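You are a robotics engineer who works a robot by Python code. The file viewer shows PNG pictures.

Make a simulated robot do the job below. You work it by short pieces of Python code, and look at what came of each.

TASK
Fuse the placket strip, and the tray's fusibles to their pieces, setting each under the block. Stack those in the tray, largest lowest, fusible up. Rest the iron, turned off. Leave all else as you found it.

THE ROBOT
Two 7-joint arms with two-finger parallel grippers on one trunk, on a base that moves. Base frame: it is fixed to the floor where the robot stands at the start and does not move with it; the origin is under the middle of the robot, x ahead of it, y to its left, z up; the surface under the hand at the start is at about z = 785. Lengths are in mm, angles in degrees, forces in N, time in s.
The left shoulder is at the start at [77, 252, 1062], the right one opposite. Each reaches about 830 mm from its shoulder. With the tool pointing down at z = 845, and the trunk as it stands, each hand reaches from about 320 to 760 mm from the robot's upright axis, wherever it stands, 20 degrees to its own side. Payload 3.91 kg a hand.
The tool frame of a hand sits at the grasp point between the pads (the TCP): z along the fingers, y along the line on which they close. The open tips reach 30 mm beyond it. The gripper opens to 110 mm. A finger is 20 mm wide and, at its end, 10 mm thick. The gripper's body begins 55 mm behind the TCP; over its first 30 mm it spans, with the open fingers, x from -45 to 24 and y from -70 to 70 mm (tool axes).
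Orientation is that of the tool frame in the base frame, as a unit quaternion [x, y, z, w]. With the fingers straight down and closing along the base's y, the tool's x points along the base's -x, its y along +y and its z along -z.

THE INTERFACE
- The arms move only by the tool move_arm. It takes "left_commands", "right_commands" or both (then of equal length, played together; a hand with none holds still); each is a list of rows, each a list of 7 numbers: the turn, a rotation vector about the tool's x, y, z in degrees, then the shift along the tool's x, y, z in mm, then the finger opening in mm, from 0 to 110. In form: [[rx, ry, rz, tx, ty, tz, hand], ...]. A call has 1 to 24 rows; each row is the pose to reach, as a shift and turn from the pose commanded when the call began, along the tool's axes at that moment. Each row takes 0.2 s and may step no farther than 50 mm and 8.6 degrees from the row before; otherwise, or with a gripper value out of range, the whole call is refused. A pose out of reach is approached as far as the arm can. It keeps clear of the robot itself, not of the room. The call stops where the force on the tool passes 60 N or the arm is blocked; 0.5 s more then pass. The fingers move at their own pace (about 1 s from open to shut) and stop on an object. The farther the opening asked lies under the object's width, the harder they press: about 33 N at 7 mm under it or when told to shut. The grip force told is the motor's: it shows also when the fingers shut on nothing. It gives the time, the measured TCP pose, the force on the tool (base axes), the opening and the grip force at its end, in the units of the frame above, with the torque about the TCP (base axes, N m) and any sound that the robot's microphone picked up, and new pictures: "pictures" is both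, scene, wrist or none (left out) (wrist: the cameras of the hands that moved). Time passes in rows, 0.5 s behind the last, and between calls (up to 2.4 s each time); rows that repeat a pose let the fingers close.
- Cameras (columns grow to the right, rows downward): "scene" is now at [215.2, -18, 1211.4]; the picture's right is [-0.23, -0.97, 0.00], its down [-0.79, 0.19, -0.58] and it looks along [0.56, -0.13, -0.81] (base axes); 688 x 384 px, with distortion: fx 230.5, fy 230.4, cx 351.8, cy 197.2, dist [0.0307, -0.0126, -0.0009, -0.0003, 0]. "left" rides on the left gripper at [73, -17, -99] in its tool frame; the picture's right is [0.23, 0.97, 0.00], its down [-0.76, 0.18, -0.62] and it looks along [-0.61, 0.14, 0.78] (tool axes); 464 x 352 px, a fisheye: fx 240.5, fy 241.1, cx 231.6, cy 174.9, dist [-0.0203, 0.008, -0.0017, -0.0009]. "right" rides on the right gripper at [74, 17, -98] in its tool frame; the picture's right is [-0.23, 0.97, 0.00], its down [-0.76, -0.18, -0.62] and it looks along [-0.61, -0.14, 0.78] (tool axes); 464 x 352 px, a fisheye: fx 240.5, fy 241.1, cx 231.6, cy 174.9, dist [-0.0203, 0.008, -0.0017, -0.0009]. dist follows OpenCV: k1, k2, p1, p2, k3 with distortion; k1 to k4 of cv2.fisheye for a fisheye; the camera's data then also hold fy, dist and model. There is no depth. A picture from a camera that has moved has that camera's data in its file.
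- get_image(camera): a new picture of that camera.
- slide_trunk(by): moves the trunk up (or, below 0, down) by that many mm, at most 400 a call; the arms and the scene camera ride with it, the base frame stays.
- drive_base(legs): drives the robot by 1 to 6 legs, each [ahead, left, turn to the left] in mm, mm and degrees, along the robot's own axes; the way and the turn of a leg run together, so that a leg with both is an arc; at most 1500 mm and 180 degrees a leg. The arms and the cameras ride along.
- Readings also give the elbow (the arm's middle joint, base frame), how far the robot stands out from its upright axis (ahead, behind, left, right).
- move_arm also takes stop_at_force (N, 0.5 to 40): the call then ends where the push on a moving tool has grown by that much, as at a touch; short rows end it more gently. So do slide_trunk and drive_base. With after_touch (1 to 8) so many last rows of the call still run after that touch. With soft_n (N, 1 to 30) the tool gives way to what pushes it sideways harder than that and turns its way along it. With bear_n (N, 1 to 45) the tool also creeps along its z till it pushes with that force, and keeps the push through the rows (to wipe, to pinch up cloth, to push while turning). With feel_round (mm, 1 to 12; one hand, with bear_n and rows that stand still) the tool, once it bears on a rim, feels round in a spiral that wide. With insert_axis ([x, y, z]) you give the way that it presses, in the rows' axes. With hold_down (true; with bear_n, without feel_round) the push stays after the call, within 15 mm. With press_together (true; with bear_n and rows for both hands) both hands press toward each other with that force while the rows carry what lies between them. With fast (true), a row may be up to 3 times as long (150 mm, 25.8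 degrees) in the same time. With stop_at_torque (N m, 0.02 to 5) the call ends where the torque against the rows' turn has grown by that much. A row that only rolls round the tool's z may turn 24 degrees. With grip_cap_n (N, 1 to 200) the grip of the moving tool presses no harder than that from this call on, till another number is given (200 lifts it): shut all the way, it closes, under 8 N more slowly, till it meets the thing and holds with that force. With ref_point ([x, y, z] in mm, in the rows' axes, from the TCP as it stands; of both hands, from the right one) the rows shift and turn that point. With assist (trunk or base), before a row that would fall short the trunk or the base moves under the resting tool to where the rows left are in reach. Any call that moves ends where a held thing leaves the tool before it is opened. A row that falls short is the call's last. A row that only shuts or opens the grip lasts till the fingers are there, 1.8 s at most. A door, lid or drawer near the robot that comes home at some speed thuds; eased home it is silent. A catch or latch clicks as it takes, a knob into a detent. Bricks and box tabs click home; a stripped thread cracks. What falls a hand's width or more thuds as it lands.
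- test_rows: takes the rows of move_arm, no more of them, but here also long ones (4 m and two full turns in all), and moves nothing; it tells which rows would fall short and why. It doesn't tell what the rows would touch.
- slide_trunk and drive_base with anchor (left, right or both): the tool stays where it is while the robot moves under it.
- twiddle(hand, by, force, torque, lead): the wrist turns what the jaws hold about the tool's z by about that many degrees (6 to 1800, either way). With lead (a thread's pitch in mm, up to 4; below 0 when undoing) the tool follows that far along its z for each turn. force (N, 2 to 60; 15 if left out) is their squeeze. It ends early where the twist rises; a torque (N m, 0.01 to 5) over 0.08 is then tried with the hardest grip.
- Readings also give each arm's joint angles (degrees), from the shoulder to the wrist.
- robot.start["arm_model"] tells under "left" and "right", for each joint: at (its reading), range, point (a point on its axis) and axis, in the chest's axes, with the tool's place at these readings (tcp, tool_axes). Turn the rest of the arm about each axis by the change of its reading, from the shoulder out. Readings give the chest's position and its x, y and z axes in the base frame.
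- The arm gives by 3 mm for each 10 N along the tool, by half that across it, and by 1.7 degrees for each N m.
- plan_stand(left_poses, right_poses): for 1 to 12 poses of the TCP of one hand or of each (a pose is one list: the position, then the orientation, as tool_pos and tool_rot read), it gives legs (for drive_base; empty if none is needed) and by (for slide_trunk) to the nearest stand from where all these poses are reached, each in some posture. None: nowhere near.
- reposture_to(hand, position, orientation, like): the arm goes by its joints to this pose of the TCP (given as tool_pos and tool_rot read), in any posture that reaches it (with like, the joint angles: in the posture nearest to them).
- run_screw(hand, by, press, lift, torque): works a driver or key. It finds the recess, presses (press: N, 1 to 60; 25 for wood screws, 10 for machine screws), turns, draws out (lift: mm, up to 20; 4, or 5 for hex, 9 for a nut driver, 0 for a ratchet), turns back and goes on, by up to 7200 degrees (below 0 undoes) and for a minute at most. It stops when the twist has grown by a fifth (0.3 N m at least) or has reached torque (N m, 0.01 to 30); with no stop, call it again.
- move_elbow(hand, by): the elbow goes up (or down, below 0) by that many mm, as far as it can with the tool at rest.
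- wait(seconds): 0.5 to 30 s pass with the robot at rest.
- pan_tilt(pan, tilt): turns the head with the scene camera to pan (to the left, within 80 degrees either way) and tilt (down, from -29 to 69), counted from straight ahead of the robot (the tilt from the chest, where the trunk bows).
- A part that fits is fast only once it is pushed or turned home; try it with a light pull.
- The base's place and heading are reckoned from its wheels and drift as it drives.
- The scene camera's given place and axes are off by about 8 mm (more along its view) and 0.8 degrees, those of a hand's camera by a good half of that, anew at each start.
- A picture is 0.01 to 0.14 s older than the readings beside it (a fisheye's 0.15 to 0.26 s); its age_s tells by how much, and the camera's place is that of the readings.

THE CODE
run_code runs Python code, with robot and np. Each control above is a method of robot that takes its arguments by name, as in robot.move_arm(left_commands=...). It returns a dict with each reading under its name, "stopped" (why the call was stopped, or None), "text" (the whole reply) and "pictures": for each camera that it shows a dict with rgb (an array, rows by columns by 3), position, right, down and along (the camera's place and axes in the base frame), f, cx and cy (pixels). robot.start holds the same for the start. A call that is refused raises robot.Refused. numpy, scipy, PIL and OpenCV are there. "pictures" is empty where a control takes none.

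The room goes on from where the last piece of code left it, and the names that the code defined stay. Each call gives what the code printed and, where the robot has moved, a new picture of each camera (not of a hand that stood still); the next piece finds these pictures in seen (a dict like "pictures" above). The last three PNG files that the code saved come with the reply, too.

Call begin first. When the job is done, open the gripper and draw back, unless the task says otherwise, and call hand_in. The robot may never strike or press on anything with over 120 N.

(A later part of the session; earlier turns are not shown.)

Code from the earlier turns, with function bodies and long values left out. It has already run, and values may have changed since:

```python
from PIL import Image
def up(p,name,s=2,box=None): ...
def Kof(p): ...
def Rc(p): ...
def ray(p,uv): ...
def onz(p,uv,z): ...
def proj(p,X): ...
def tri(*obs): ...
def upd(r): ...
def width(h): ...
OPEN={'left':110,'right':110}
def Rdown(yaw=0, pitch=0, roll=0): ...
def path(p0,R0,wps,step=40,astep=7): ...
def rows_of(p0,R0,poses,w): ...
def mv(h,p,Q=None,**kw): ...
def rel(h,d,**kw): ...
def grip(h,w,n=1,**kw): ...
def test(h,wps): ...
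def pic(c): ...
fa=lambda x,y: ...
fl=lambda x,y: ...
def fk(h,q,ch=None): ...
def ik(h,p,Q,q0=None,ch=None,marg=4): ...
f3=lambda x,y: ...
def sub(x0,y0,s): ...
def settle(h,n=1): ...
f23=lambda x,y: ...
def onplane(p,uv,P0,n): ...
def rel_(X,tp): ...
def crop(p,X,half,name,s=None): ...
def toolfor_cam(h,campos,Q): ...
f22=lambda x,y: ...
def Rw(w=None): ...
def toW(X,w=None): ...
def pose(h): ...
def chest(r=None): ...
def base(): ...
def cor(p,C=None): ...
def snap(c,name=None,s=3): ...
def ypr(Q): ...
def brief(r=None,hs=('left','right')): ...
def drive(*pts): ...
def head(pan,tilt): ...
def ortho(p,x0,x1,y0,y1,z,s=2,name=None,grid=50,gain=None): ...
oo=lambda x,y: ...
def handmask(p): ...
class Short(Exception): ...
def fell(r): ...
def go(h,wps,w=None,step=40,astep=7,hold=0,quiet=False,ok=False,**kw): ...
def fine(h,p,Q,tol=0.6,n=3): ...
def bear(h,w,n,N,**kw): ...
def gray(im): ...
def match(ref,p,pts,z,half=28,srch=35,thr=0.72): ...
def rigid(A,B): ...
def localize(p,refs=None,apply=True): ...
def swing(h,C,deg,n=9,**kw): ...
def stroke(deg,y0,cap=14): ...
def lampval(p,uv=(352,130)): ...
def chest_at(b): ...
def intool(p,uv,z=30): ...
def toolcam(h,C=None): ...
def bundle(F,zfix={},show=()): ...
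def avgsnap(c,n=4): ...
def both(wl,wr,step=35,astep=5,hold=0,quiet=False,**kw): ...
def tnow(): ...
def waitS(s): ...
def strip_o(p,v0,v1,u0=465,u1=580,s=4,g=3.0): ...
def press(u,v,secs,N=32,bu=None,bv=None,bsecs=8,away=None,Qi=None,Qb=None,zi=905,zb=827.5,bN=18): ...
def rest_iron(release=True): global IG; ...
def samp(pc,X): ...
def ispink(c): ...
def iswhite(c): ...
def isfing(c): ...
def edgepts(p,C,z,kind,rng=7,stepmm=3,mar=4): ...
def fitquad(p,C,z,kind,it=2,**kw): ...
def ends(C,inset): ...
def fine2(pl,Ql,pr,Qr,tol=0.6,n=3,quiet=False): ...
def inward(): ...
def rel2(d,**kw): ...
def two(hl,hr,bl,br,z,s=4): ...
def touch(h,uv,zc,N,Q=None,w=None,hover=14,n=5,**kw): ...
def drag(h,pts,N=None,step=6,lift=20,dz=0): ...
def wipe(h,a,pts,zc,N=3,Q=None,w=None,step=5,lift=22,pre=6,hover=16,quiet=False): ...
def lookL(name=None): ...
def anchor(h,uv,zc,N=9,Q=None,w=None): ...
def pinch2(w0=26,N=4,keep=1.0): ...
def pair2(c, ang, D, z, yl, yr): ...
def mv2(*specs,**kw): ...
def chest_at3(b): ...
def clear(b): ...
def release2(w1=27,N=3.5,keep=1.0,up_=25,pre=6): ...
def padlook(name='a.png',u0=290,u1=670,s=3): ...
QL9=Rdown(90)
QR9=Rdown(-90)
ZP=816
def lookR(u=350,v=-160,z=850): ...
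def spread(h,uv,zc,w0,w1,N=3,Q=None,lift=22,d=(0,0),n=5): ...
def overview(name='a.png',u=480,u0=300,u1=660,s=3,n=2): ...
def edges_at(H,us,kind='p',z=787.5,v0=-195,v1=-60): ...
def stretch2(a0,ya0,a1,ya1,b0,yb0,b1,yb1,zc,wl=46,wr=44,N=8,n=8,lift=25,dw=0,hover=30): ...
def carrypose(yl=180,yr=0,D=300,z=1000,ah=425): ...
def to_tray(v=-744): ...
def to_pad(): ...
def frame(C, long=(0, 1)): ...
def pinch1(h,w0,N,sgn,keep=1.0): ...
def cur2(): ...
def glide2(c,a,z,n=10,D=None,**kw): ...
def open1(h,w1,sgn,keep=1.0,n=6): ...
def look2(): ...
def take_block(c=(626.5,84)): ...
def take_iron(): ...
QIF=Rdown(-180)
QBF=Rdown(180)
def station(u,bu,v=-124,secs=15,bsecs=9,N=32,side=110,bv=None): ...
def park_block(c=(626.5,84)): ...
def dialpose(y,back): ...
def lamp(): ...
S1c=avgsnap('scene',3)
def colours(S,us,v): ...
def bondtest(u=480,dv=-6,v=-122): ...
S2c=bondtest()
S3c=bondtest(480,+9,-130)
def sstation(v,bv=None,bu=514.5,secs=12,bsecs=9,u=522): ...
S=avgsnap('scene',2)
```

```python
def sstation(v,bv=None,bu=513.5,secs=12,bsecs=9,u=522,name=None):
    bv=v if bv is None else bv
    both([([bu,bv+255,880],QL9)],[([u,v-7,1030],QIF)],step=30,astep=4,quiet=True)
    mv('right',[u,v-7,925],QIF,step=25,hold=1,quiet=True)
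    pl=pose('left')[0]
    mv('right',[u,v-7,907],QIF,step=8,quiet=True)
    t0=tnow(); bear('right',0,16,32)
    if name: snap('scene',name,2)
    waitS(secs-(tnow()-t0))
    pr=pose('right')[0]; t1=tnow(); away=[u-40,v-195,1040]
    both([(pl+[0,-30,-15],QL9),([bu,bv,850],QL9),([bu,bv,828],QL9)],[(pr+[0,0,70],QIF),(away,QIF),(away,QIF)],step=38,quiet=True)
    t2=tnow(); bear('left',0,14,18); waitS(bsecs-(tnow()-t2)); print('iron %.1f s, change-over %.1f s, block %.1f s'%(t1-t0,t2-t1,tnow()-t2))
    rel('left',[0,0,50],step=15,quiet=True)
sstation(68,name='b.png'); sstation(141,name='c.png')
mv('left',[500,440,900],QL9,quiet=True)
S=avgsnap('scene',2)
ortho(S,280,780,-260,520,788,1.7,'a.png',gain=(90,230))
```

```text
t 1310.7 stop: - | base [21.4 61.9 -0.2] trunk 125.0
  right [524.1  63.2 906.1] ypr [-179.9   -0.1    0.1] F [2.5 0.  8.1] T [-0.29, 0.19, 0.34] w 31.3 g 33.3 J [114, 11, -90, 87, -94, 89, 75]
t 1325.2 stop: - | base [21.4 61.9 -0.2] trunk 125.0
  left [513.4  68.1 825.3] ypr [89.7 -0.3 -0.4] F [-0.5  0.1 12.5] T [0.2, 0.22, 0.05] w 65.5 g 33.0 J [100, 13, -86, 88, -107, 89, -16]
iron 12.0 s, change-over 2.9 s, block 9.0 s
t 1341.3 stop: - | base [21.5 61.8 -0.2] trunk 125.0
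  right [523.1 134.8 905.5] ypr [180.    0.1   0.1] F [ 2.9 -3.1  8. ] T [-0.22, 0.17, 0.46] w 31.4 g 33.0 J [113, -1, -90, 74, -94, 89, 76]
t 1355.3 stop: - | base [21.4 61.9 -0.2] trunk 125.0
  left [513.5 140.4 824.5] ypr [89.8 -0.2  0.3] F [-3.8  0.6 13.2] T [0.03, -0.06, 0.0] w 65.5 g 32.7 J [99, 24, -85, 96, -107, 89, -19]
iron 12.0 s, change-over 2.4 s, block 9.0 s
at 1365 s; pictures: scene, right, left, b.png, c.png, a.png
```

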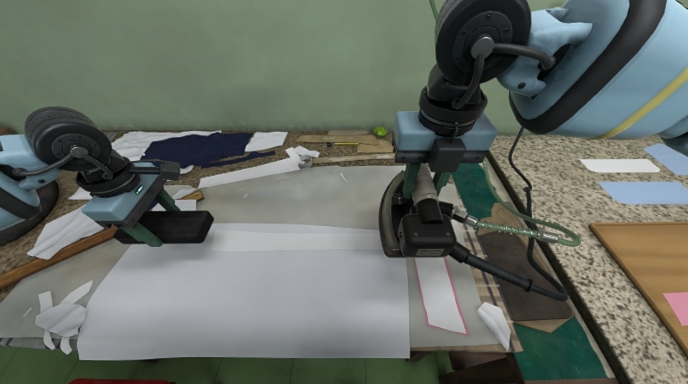

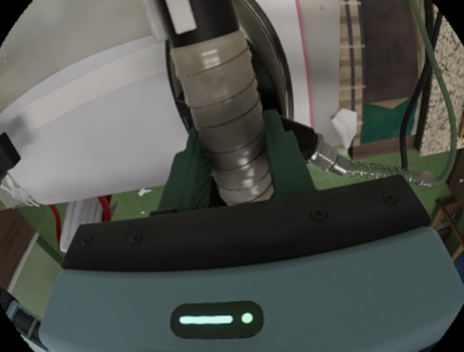

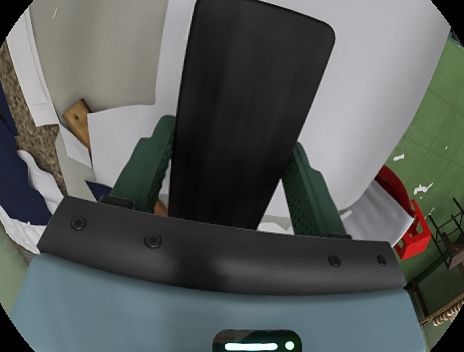

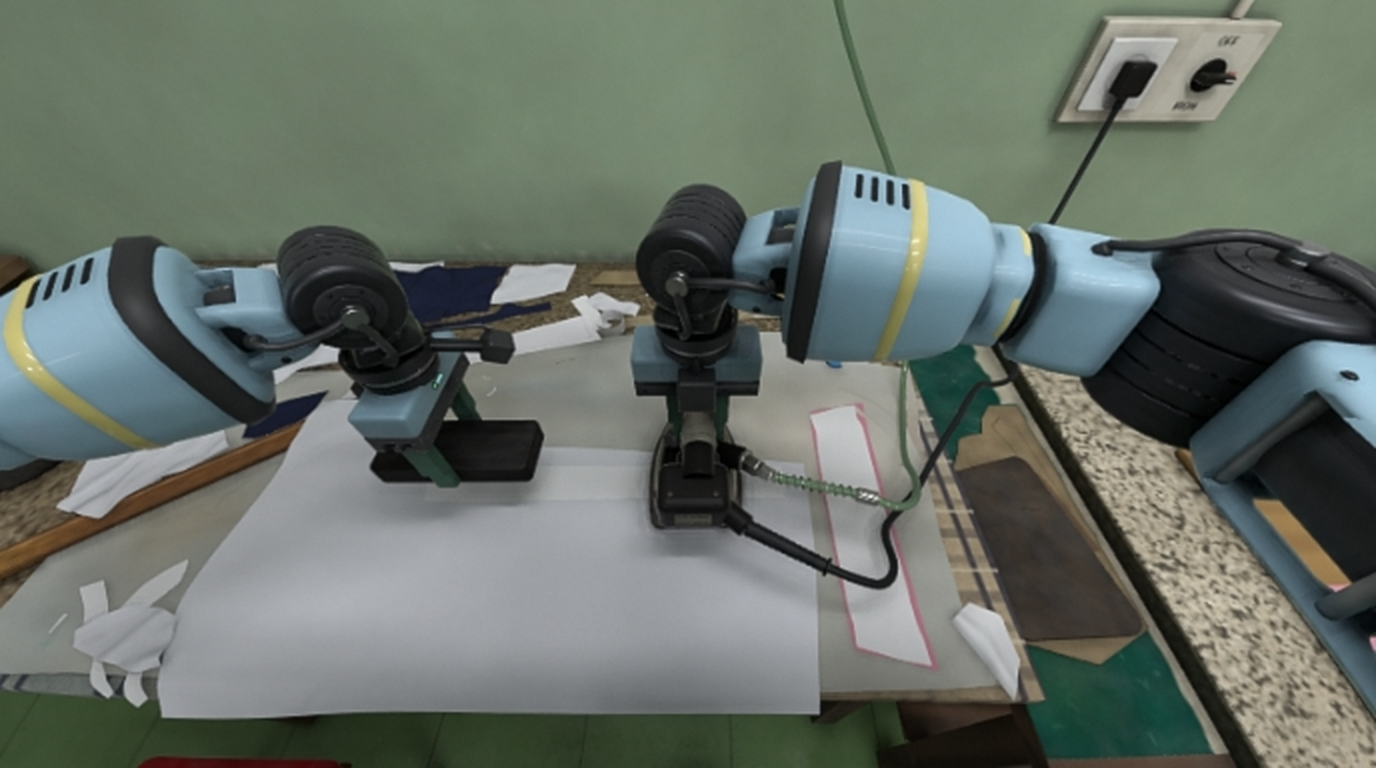

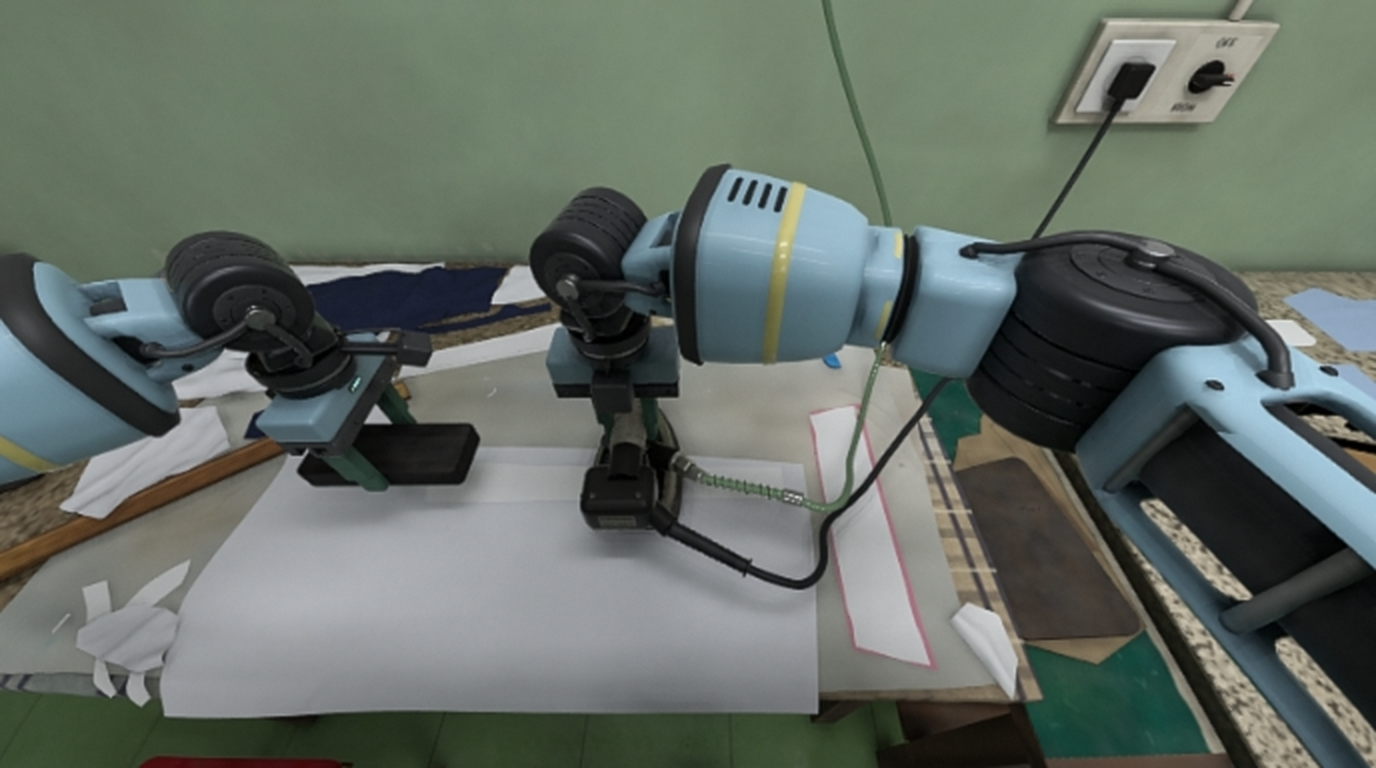

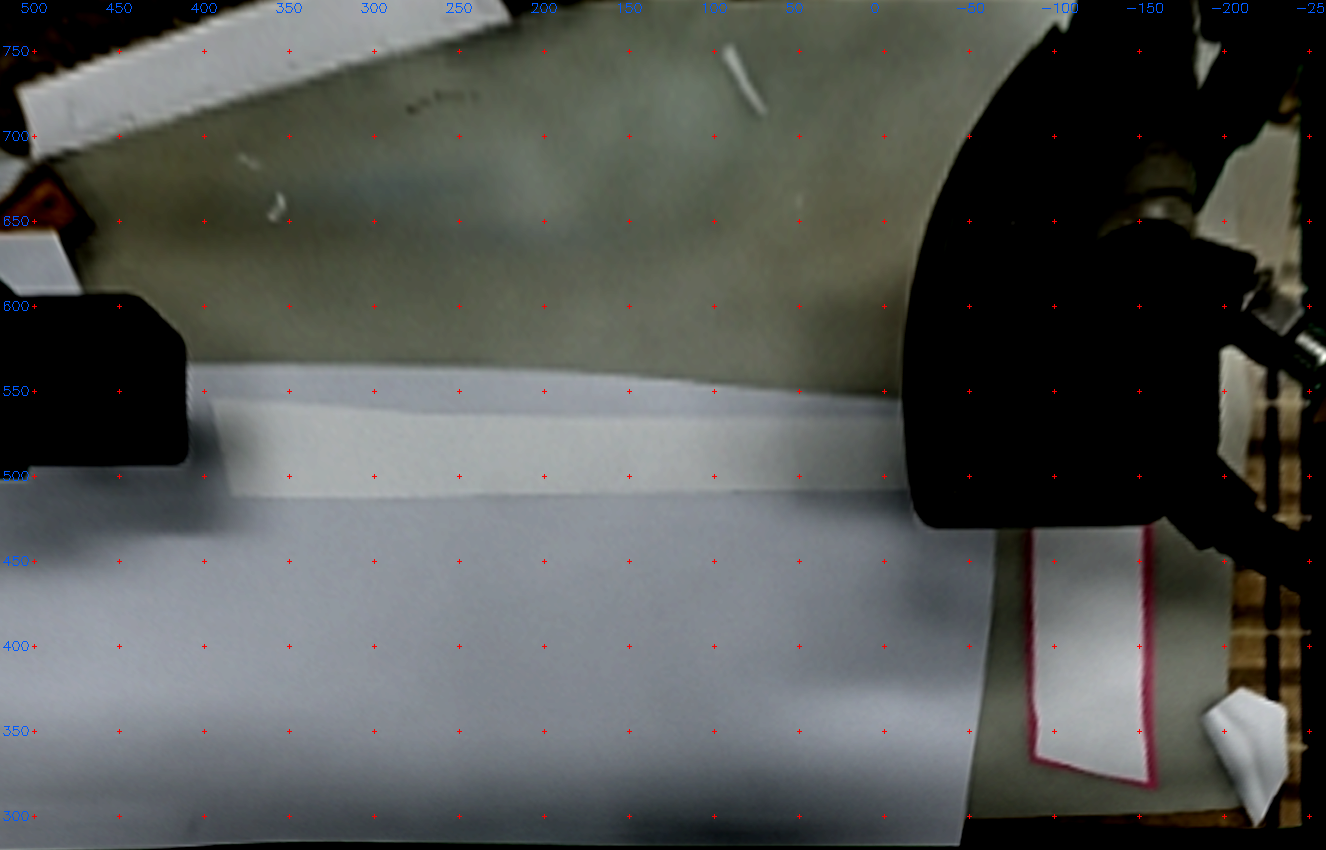

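```python
mv('left',[480,330,900],QL9,quiet=True)
drive((20,205,0)); S=avgsnap('scene',2); localize(S); print(base())
sstation(214,name='b.png')
QI=Rdown(-90)
mv('left',[490,580,900],QL9,quiet=True)
go('right',[([480,120,1045],Rdown(-135)),([500,240,1045],QI)],step=25,astep=4,stop_at_force=15,hold=1)
r=go('right',[([524,328,1030],QI),([524,328,935],QI)],step=25,stop_at_force=15,hold=1)
snap('scene','c.png',2);
```

```text
t 1367.8 stop: - | base [ 13.8 203.8   0.7] trunk 125.0
  left [476.3 476.4 902. ] ypr [90.7 -0.1  0.2] F [-0.1 -0.7 -3.4] T [-0.0, 0.01, -0.02] w 65.5 g 33.0 J [103, 57, -78, 115, -97, 93, -32]
  right [ 478.5   90.4 1025.7] ypr [-179.7   -0.1   -0.2] F [  0.8  -1.1 -21.4] T [-0.03, -0.11, 0.45] w 31.4 g 32.8 J [122, 32, -79, 108, -83, 101, 78]
localize: 65/79, rms 1.1, turn -0.15, shift [-1.4 -3.3] at [ 675.2 -146.5]
[ 13.2 202.2   0.5]
t 1376.4 stop: - | base [ 13.2 202.7   0.5] trunk 125.0
  right [522.  208.2 905.8] ypr [-179.8   -0.4    0.2] F [ 3.5 -4.5  8.2] T [-0.34, 0.16, 0.73] w 31.4 g 33.2 J [113, 11, -88, 86, -96, 91, 75]
t 1391.0 stop: - | base [ 13.2 202.7   0.5] trunk 125.0
  left [516.8 215.9 824.4] ypr [90.  -0.2 -0. ] F [-1.4  1.9 13.2] T [-0.01, 0.09, -0.01] w 65.5 g 32.6 J [99, 13, -84, 86, -108, 90, -18]
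iron 12.0 s, change-over 3.0 s, block 9.0 s
t 1411.5 stop: - | base [ 13.2 202.7   0.5] trunk 125.0
  right [ 499.5  240.  1045.5] ypr [-90.2   0.3  -0.2] F [ -0.3  -0.7 -21.6] T [-0.07, 0.11, -0.15] w 31.5 g 32.8 J [125, 5, -80, 84, -84, 102, -10]
t 1419.6 stop: - | base [ 13.2 202.7   0.5] trunk 125.0
  right [522.2 327.  935.2] ypr [-90.    0.1   0.2] F [ -0.2  -1.  -20.9] T [-0.2, 0.0, -0.3] w 31.5 g 31.9 J [117, -10, -88, 64, -92, 91, -16]
at 1420 s; pictures: scene, right, left, b.png, c.png
```

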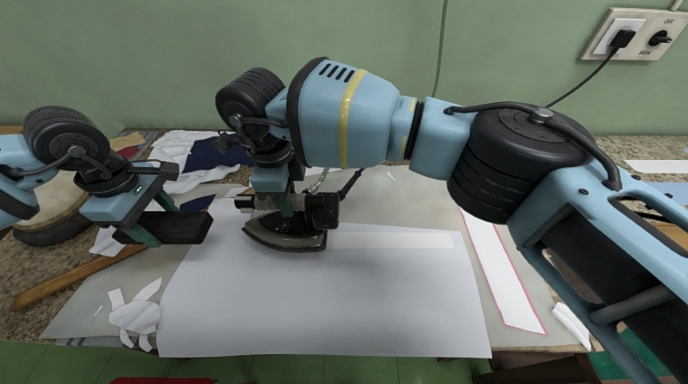

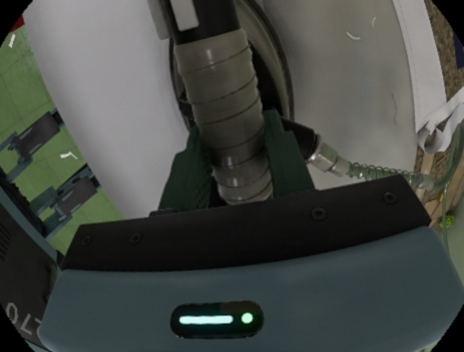

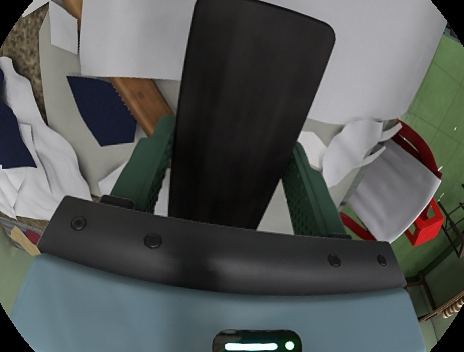

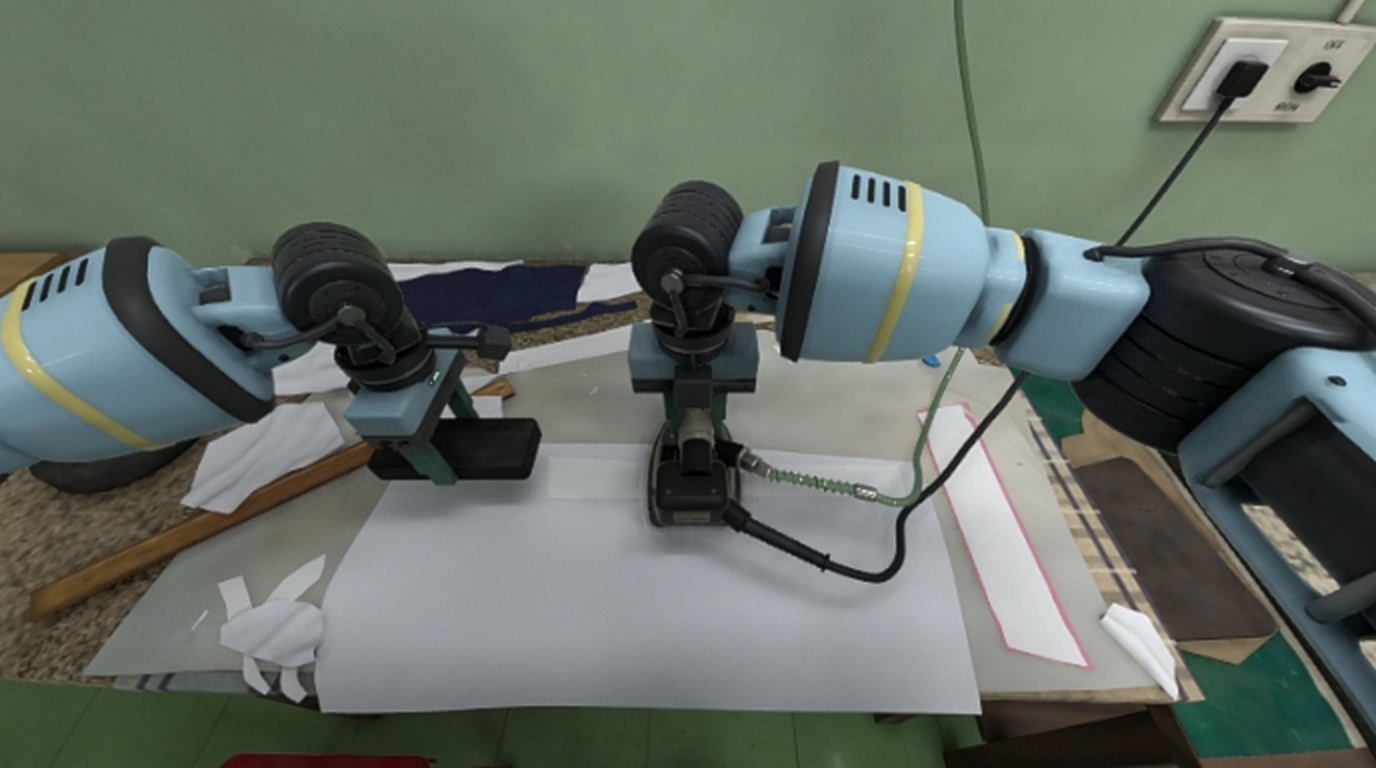

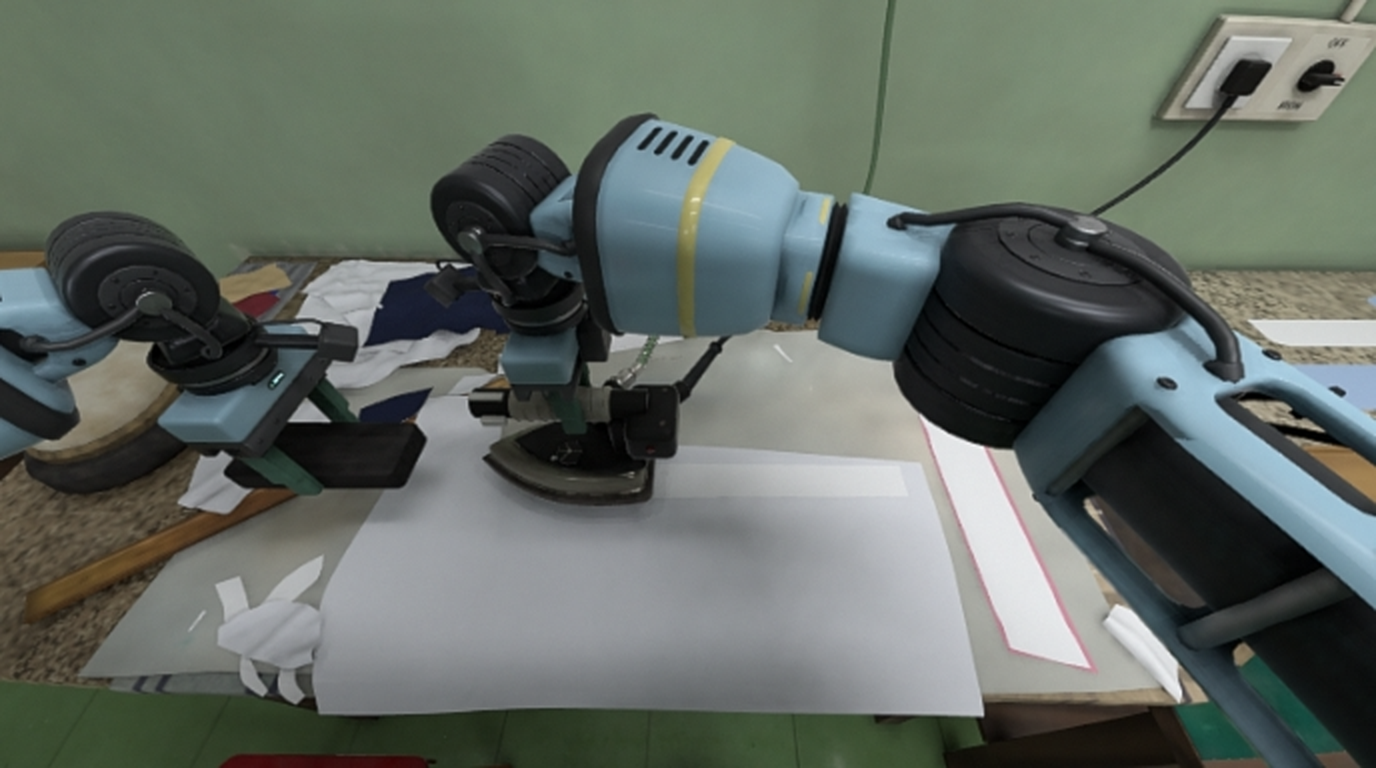

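```python
mv('right',[524,322,925],QI,step=10,hold=1,quiet=True)
mv('right',[524,322,907],QI,step=8,quiet=True)
t0=tnow(); bear('right',0,16,32); waitS(12-(tnow()-t0))
pr=pose('right')[0]; pl=pose('left')[0]; t1=tnow(); away=[465,75,1045]; Qa=Rdown(-125)
both([(pl+[0,0,-15],QL9),([516,325,852],QL9),([516,325,828],QL9)],[(pr+[0,-10,100],QI),(away,Qa),(away,Qa)],step=42,astep=6,quiet=True)
t2=tnow(); bear('left',0,14,18); waitS(10-(tnow()-t2)); print('iron %.1f s, change-over %.1f s, block %.1f s'%(t1-t0,t2-t1,tnow()-t2))
rel('left',[0,0,60],step=15,quiet=True)
both([([470,560,920],QL9)],[([430,-60,1045],QIF)],step=30,astep=5,quiet=True)
S=avgsnap('scene',3); up(S,'b.png',2)
ortho(S,280,780,-260,520,788,1.7,'a.png',gain=(90,230))
```

```text
t 1424.9 stop: - | base [ 13.2 202.7   0.5] trunk 125.0
  right [525.5 323.  908.5] ypr [-90.2  -0.4   0.3] F [ 3.8 -2.   8.8] T [-0.24, 0.26, -0.24] w 31.5 g 32.9 J [114, -9, -90, 64, -94, 89, -16]
t 1439.4 stop: - | base [ 13.2 202.6   0.5] trunk 125.0
  left [518.4 319.6 823.9] ypr [89.9 -0.3 -0.2] F [-1.6  1.4 12.7] T [0.1, 0.2, 0.02] w 65.5 g 33.3 J [97, 29, -82, 97, -108, 90, -24]
iron 12.0 s, change-over 2.9 s, block 10.0 s
at 1451 s; pictures: scene, right, left, b.png, a.png
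```

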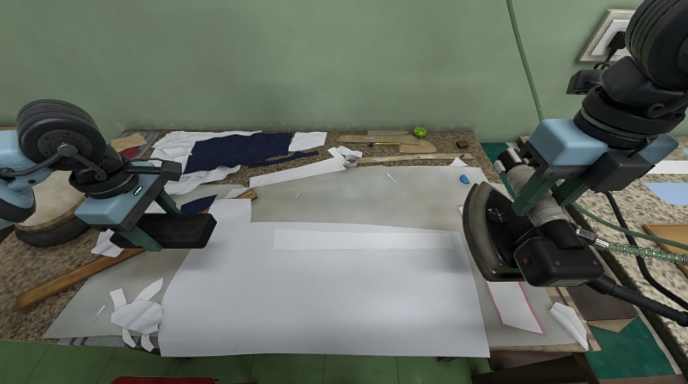

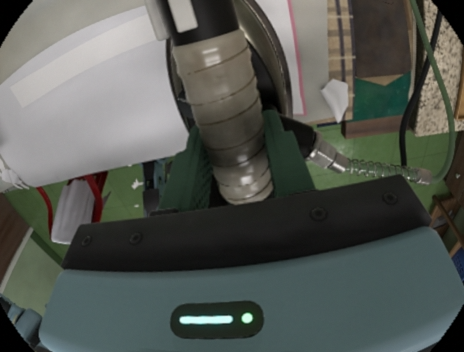

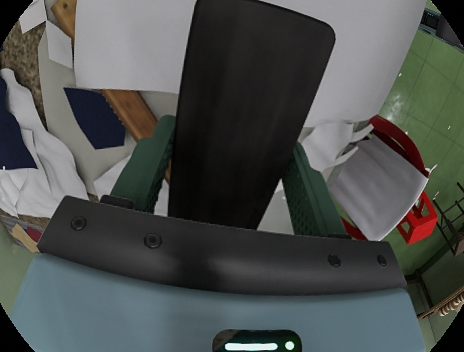

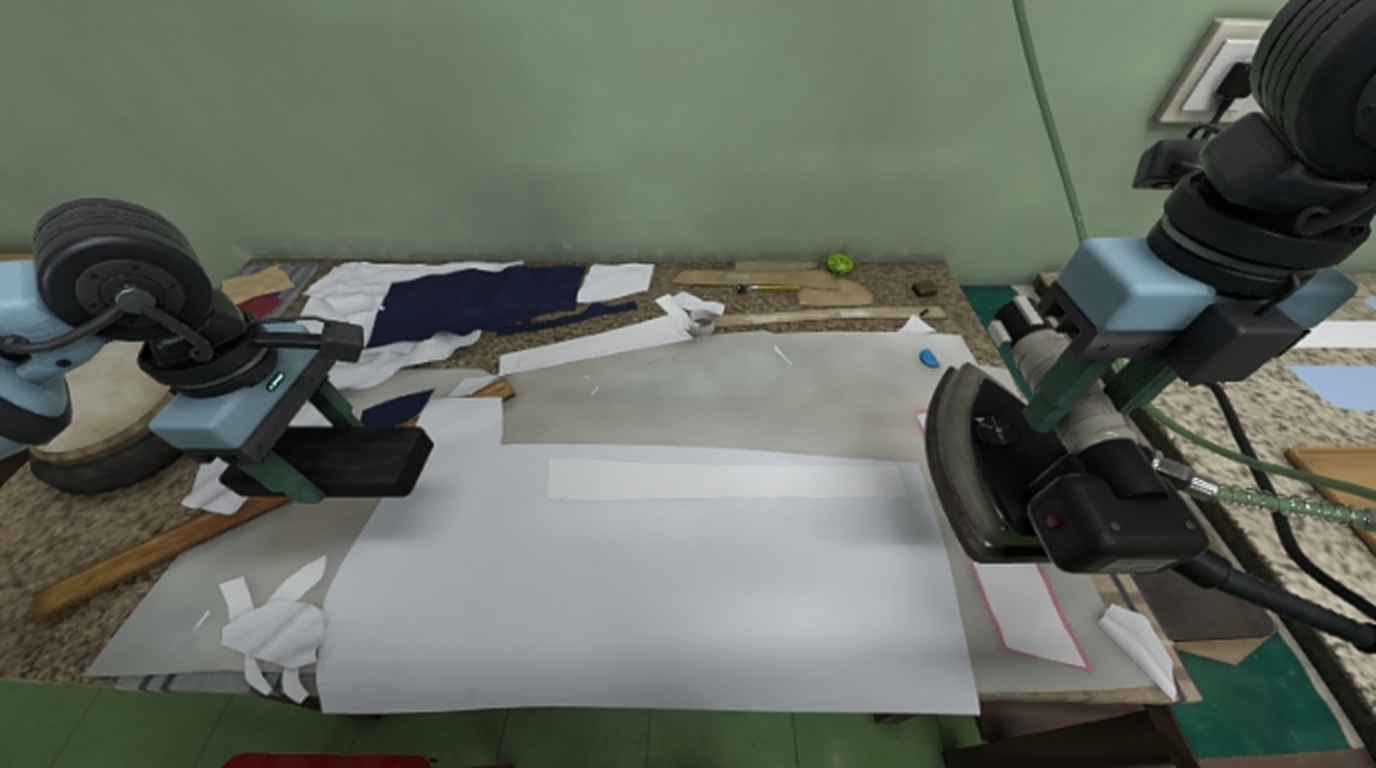

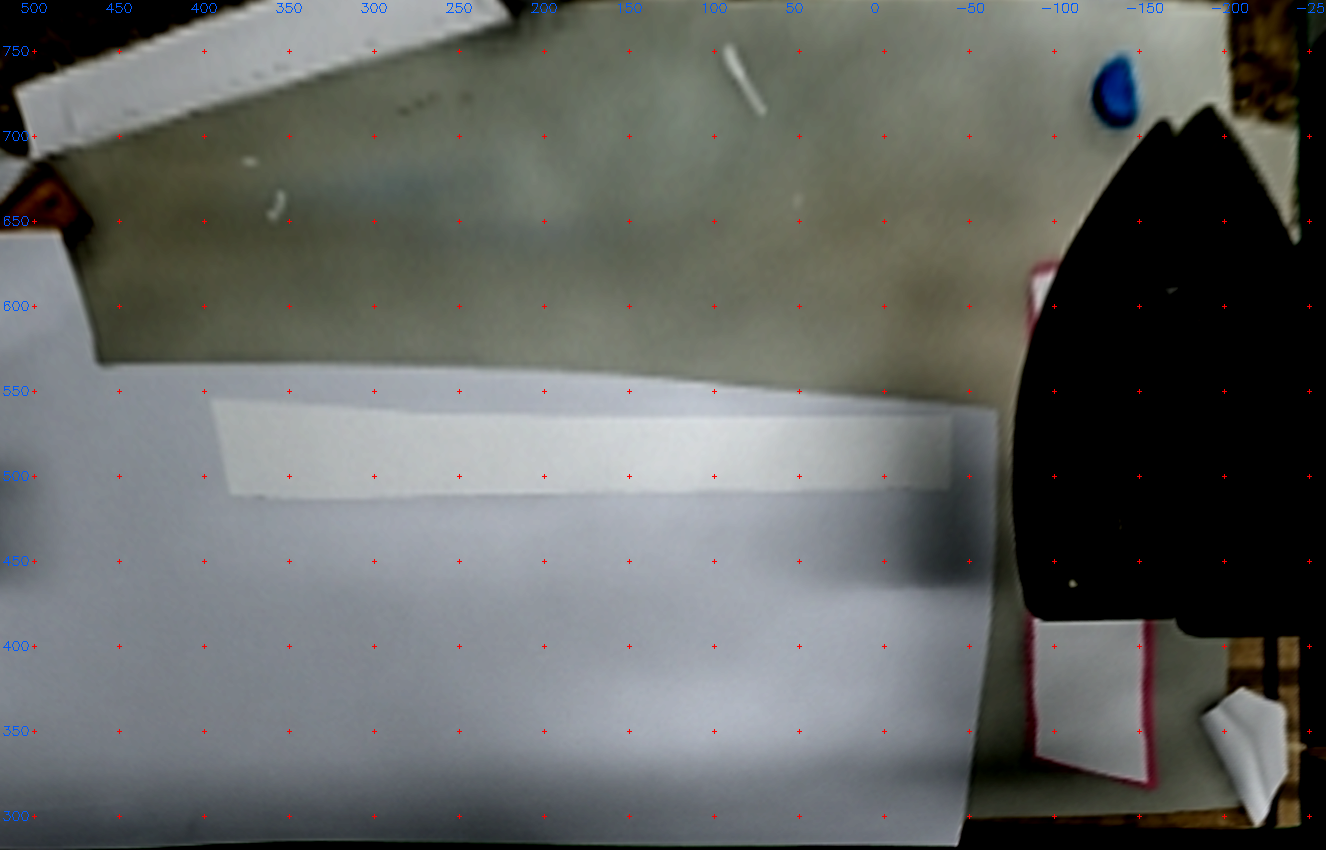

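```python
mv('right',[470,40,1045],Rdown(-168),step=25,astep=4,quiet=True)
drive((0,30,0),(-8,-9,-20)); S=avgsnap('scene',2); localize(S); print(base())
both([([420,115,900],Rdown(130)),([400,115,880],QBF)],[([400,-250,1020],QIF),([400,-250,1000],QIF)],step=30,astep=6,quiet=True)
S=avgsnap('scene',2); E=edges_at(S,[370,430,480,530,590]); print(E[:,1:].round(1).tolist())
ortho(S,290,670,-210,-40,787.5,3,'a.png',grid=20);
```

```text
t 1456.8 stop: - | base [ -4.7 -12.6 -20.1] trunk 125.0
  left [546.3 164.7 922.7] ypr [69.3  0.3  0.5] F [ 0.5  0.5 -3.2] T [0.03, 0.01, 0.02] w 65.5 g 32.8 J [102, 68, -73, 113, -95, 95, -46]
  right [ 363.6 -323.5 1044.3] ypr [171.2  -0.2   0.3] F [  1.1  -0.2 -20.9] T [-0.12, -0.1, 0.36] w 31.1 g 33.1 J [125, 40, -80, 112, -79, 102, 62]
localize: 62/79, rms 1.1, turn -0.08, shift [-0.   1.6] at [ 576.5 -226.1]
[ -4.4 -10.1 -20.2]
[[-84.2, -159.5], [-83.2, -159.5], [-84.2, -159.0], [-82.8, -159.5], [-83.8, -161.0]]
at 1463 s; pictures: scene, right, left, a.png
```

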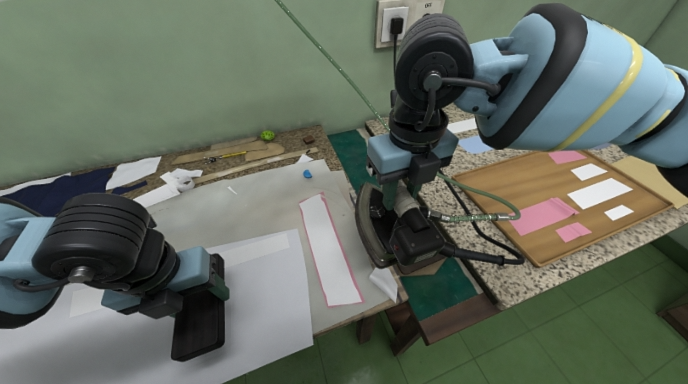

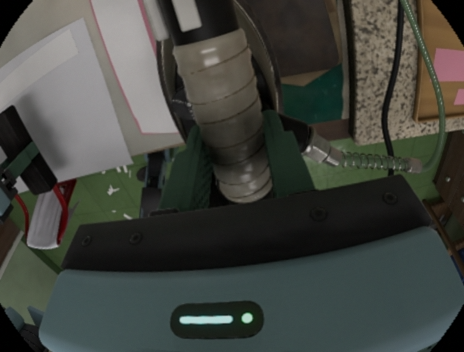

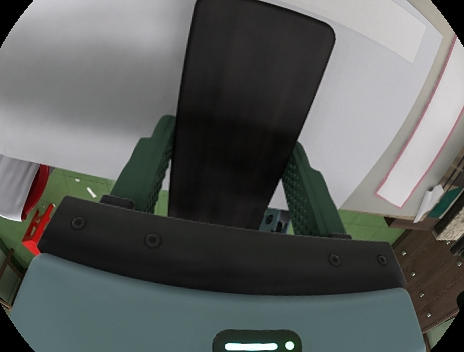

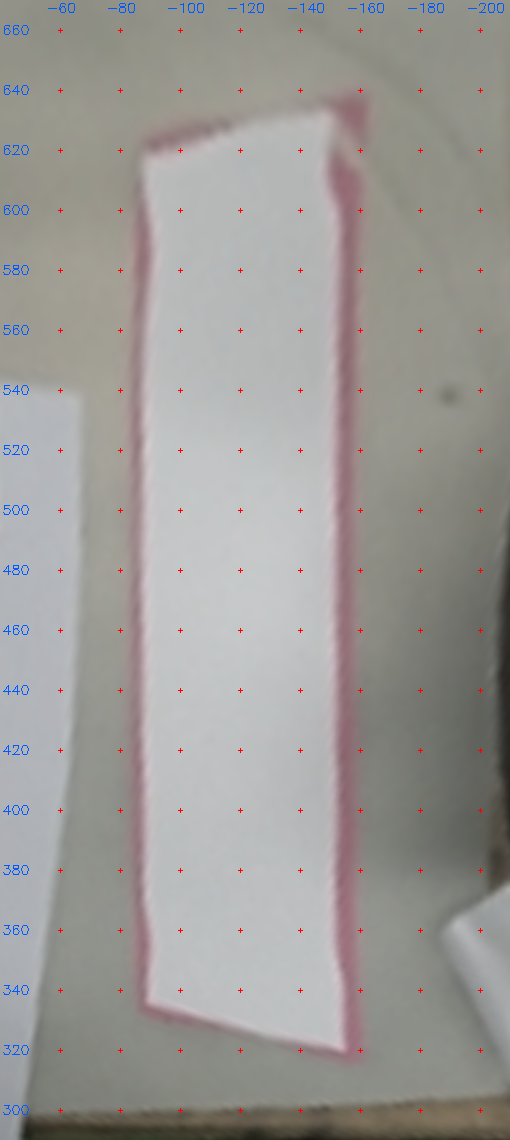

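```python
print(colours(S,(350,420,470,520,600),-120))
station(377,392,v=-121,secs=12)
S=avgsnap('scene',2); c=colours(S,(350,420,470,520,600),-120); print(c)
assert all(x[0]-x[2]<4 for x in c),'browning'
station(480,486,v=-121,secs=7)
S=avgsnap('scene',2); c=colours(S,(350,420,470,520,600),-120); print(c)
assert all(x[0]-x[2]<4 for x in c),'browning'
station(574,570,v=-121,secs=12)
S=avgsnap('scene',2); print(colours(S,(350,420,470,520,600),-120))
rest_iron(); park_block()
OPEN['right']=0; go('right',[([420,-250,980],Rdown(-140))],quiet=True); H=overview('a.png')
```

```text
[[189, 191, 192], [189, 191, 192], [197, 200, 201], [191, 193, 194], [181, 184, 183]]
t 1469.8 stop: - | base [ -4.4 -10.1 -20.2] trunk 125.0
  right [ 377.6 -125.4  910.7] ypr [-179.8   -0.     0.1] F [4.2 2.6 8.6] T [-0.23, 0.13, 0.49] w 31.5 g 32.7 J [113, 11, -90, 106, -95, 91, 75]
t 1483.9 stop: - | base [ -4.4 -10.1 -20.2] trunk 125.0
  left [ 396.1 -121.8  823. ] ypr [180.   -0.    0.3] F [ 0.9  1.1 12.9] T [0.23, -0.03, 0.0] w 65.5 g 32.6 J [92, 20, -82, 108, -113, 96, 106]
iron 12.1 s, change-over 2.4 s, block 9.0 s
[[199, 200, 202], [200, 202, 204], [198, 200, 201], [198, 200, 201], [197, 200, 200]]
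t 1500.0 stop: - | base [ -4.4 -10.1 -20.2] trunk 125.0
  right [ 480.2 -127.4  913.5] ypr [180.   -0.1   0.2] F [ 0.1 -2.4  9.3] T [-0.18, 0.2, 0.26] w 31.4 g 33.5 J [113, 2, -88, 80, -95, 91, 57]
t 1509.2 stop: - | base [ -4.4 -10.1 -20.2] trunk 125.0
  left [ 486.2 -121.2  822.9] ypr [-179.9   -0.     0. ] F [ 1.   2.7 13.6] T [0.1, 0.1, -0.02] w 65.5 g 33.0 J [95, 21, -79, 93, -111, 93, 90]
iron 7.0 s, change-over 2.5 s, block 9.0 s
[[198, 200, 202], [201, 203, 205], [199, 201, 202], [197, 200, 201], [197, 199, 200]]
t 1525.2 stop: - | base [ -4.4 -10.1 -20.2] trunk 125.0
  right [ 573.  -129.2  912.4] ypr [-179.9   -0.2   -0. ] F [ 1.8 -2.1  9.8] T [0.07, 0.17, 0.1] w 31.4 g 33.2 J [114, -13, -87, 42, -95, 90, 35]
t 1539.9 stop: - | base [ -4.4 -10.1 -20.2] trunk 125.0
  left [ 571.8 -119.5  824.1] ypr [179.8   0.   -0.1] F [-0.5  5.3 13.1] T [0.08, 0.02, -0.02] w 65.5 g 32.9 J [97, 18, -77, 74, -110, 91, 74]
iron 12.0 s, change-over 3.0 s, block 9.0 s
[[198, 200, 202], [201, 203, 204], [199, 201, 202], [198, 200, 200], [197, 199, 199]]
t 1551.5 stop: - | base [ -4.4 -10.1 -20.2] trunk 125.0
  right [ 437.6 -348.5  867.9] ypr [-173.6   -0.2   -0.1] F [  0.5   0.9 -20.1] T [-0.1, -0.07, 0.24] w 31.4 g 32.4 J [107, 35, -87, 95, -99, 88, 34]
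t 1552.9 stop: stopped in row 1 (right hand): the force on the tool changed by as much as was asked; the commanded pose now l | base [ -4.4 -10.1 -20.2] trunk 124.0
  right [ 437.3 -347.3  862.2] ypr [-173.7    0.3    0.1] F [ -0.5  -0.1 -16.6] T [-0.07, -0.12, 0.2] w 31.4 g 33.0 J [107, 34, -87, 94, -99, 88, 34]
t 1554.0 stop: - | base [ -4.4 -10.1 -20.2] trunk 124.0
  right [ 437.4 -346.9  862.1] ypr [-173.8    0.3    0.1] F [ -0.6  -1.8 -11.3] T [-0.08, -0.07, 0.19] w 31.4 g 32.8 J [107, 34, -87, 94, -99, 88, 34]
t 1556.3 stop: - | base [ -4.4 -10.1 -20.2] trunk 124.0
  right [ 436.7 -348.2  863.2] ypr [-173.7    0.5    0.1] F [-0.  -0.1 -2.3] T [0.0, -0.02, 0.04] w 56.1 g 0.1 J [106, 34, -87, 94, -99, 88, 33]
t 1563.3 stop: stopped in row 1 (left hand): the force on the tool changed by as much as was asked; the commanded pose now li | base [ -4.4 -10.1 -20.2] trunk 124.0
  left [626.8  83.8 824.3] ypr [90.   0.4 -0.3] F [-0.3  0.6 -1.8] T [-0.08, 0.03, 0.0] w 65.5 g 32.9 J [95, 46, -76, 87, -105, 87, -31]
t 1564.1 stop: - | base [ -4.4 -10.1 -20.2] trunk 124.0
  left [626.9  83.8 824.3] ypr [90.   0.2 -0.3] F [-0.1 -0.1 -0.6] T [0.0, 0.0, -0.05] w 87.8 g 0.1 J [95, 46, -76, 86, -105, 87, -31]
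at 1569 s; pictures: scene, right, left, a.png
```

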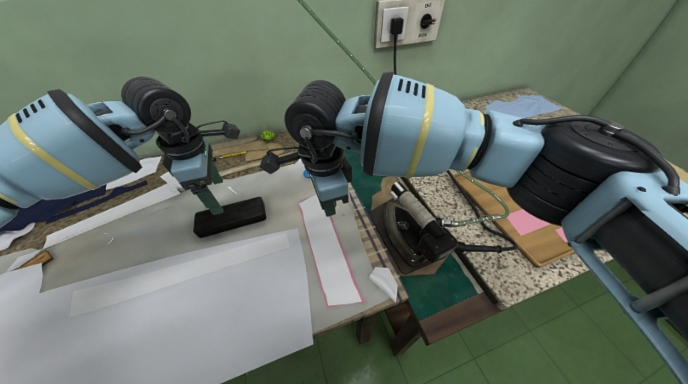

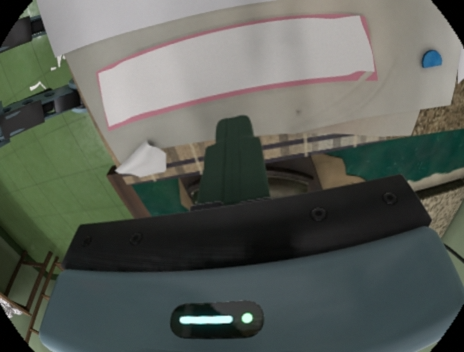

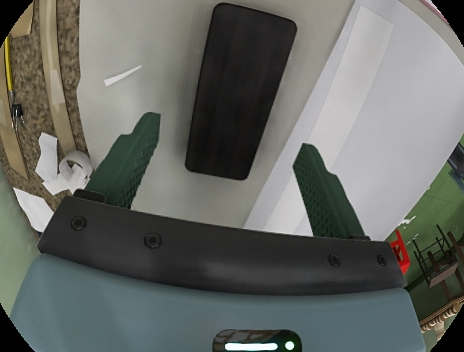

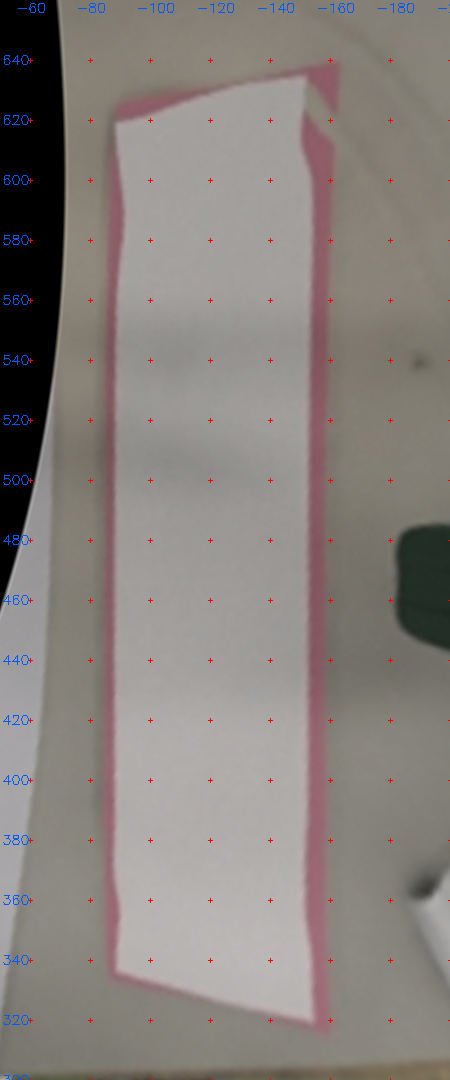

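```python
mv('right',[380,-200,930],QR9,quiet=True)
OPEN['left']=0
go('left',[([540,60,900],QL9),([514,10,868],QL9)],hold=2,quiet=True); A=avgsnap('left',2)
wipe('left',(514,0),[(520,0)],ZP+1.5,2.5,QL9,step=1.5,lift=20)
mv('left',[514,10,868],QL9,hold=2,quiet=True); B=avgsnap('left',2)
Image.fromarray(np.vstack([ortho(X,470,570,-80,80,789,6,grid=20,gain=(110,200)) for X in (A,B)])).save('b.png')
mv('left',[480,200,960],QL9,quiet=True)
wipe('right',(420,-121),[(357,-122)],ZP+.7,3,QR9,step=6,lift=30)
mv('right',[340,-150,880],QR9,hold=2,quiet=True); H=avgsnap('right',2)
ortho(H,230,480,-200,-50,787.5,4,'a.png',grid=20);
```

```text
t 1575.3 stop: - | base [ -4.4 -10.1 -20.2] trunk 124.0
  left [519.9   0.4 815.7] ypr [89.9  0.5  0.4] F [-1.4  0.4  2.7] T [-0.01, 0.03, 0.01] w 0.0 g 23.0 J [93, 40, -78, 103, -109, 90, -9]
t 1584.8 stop: - | base [ -4.4 -10.1 -20.2] trunk 124.0
  right [ 359.2 -121.9  816. ] ypr [-90.    0.2   0.4] F [2.  0.3 3.8] T [0.01, -0.03, 0.02] w 0.2 g 25.8 J [101, 11, -94, 107, -108, 88, -14]
at 1587 s; pictures: scene, right, left, b.png, a.png
```

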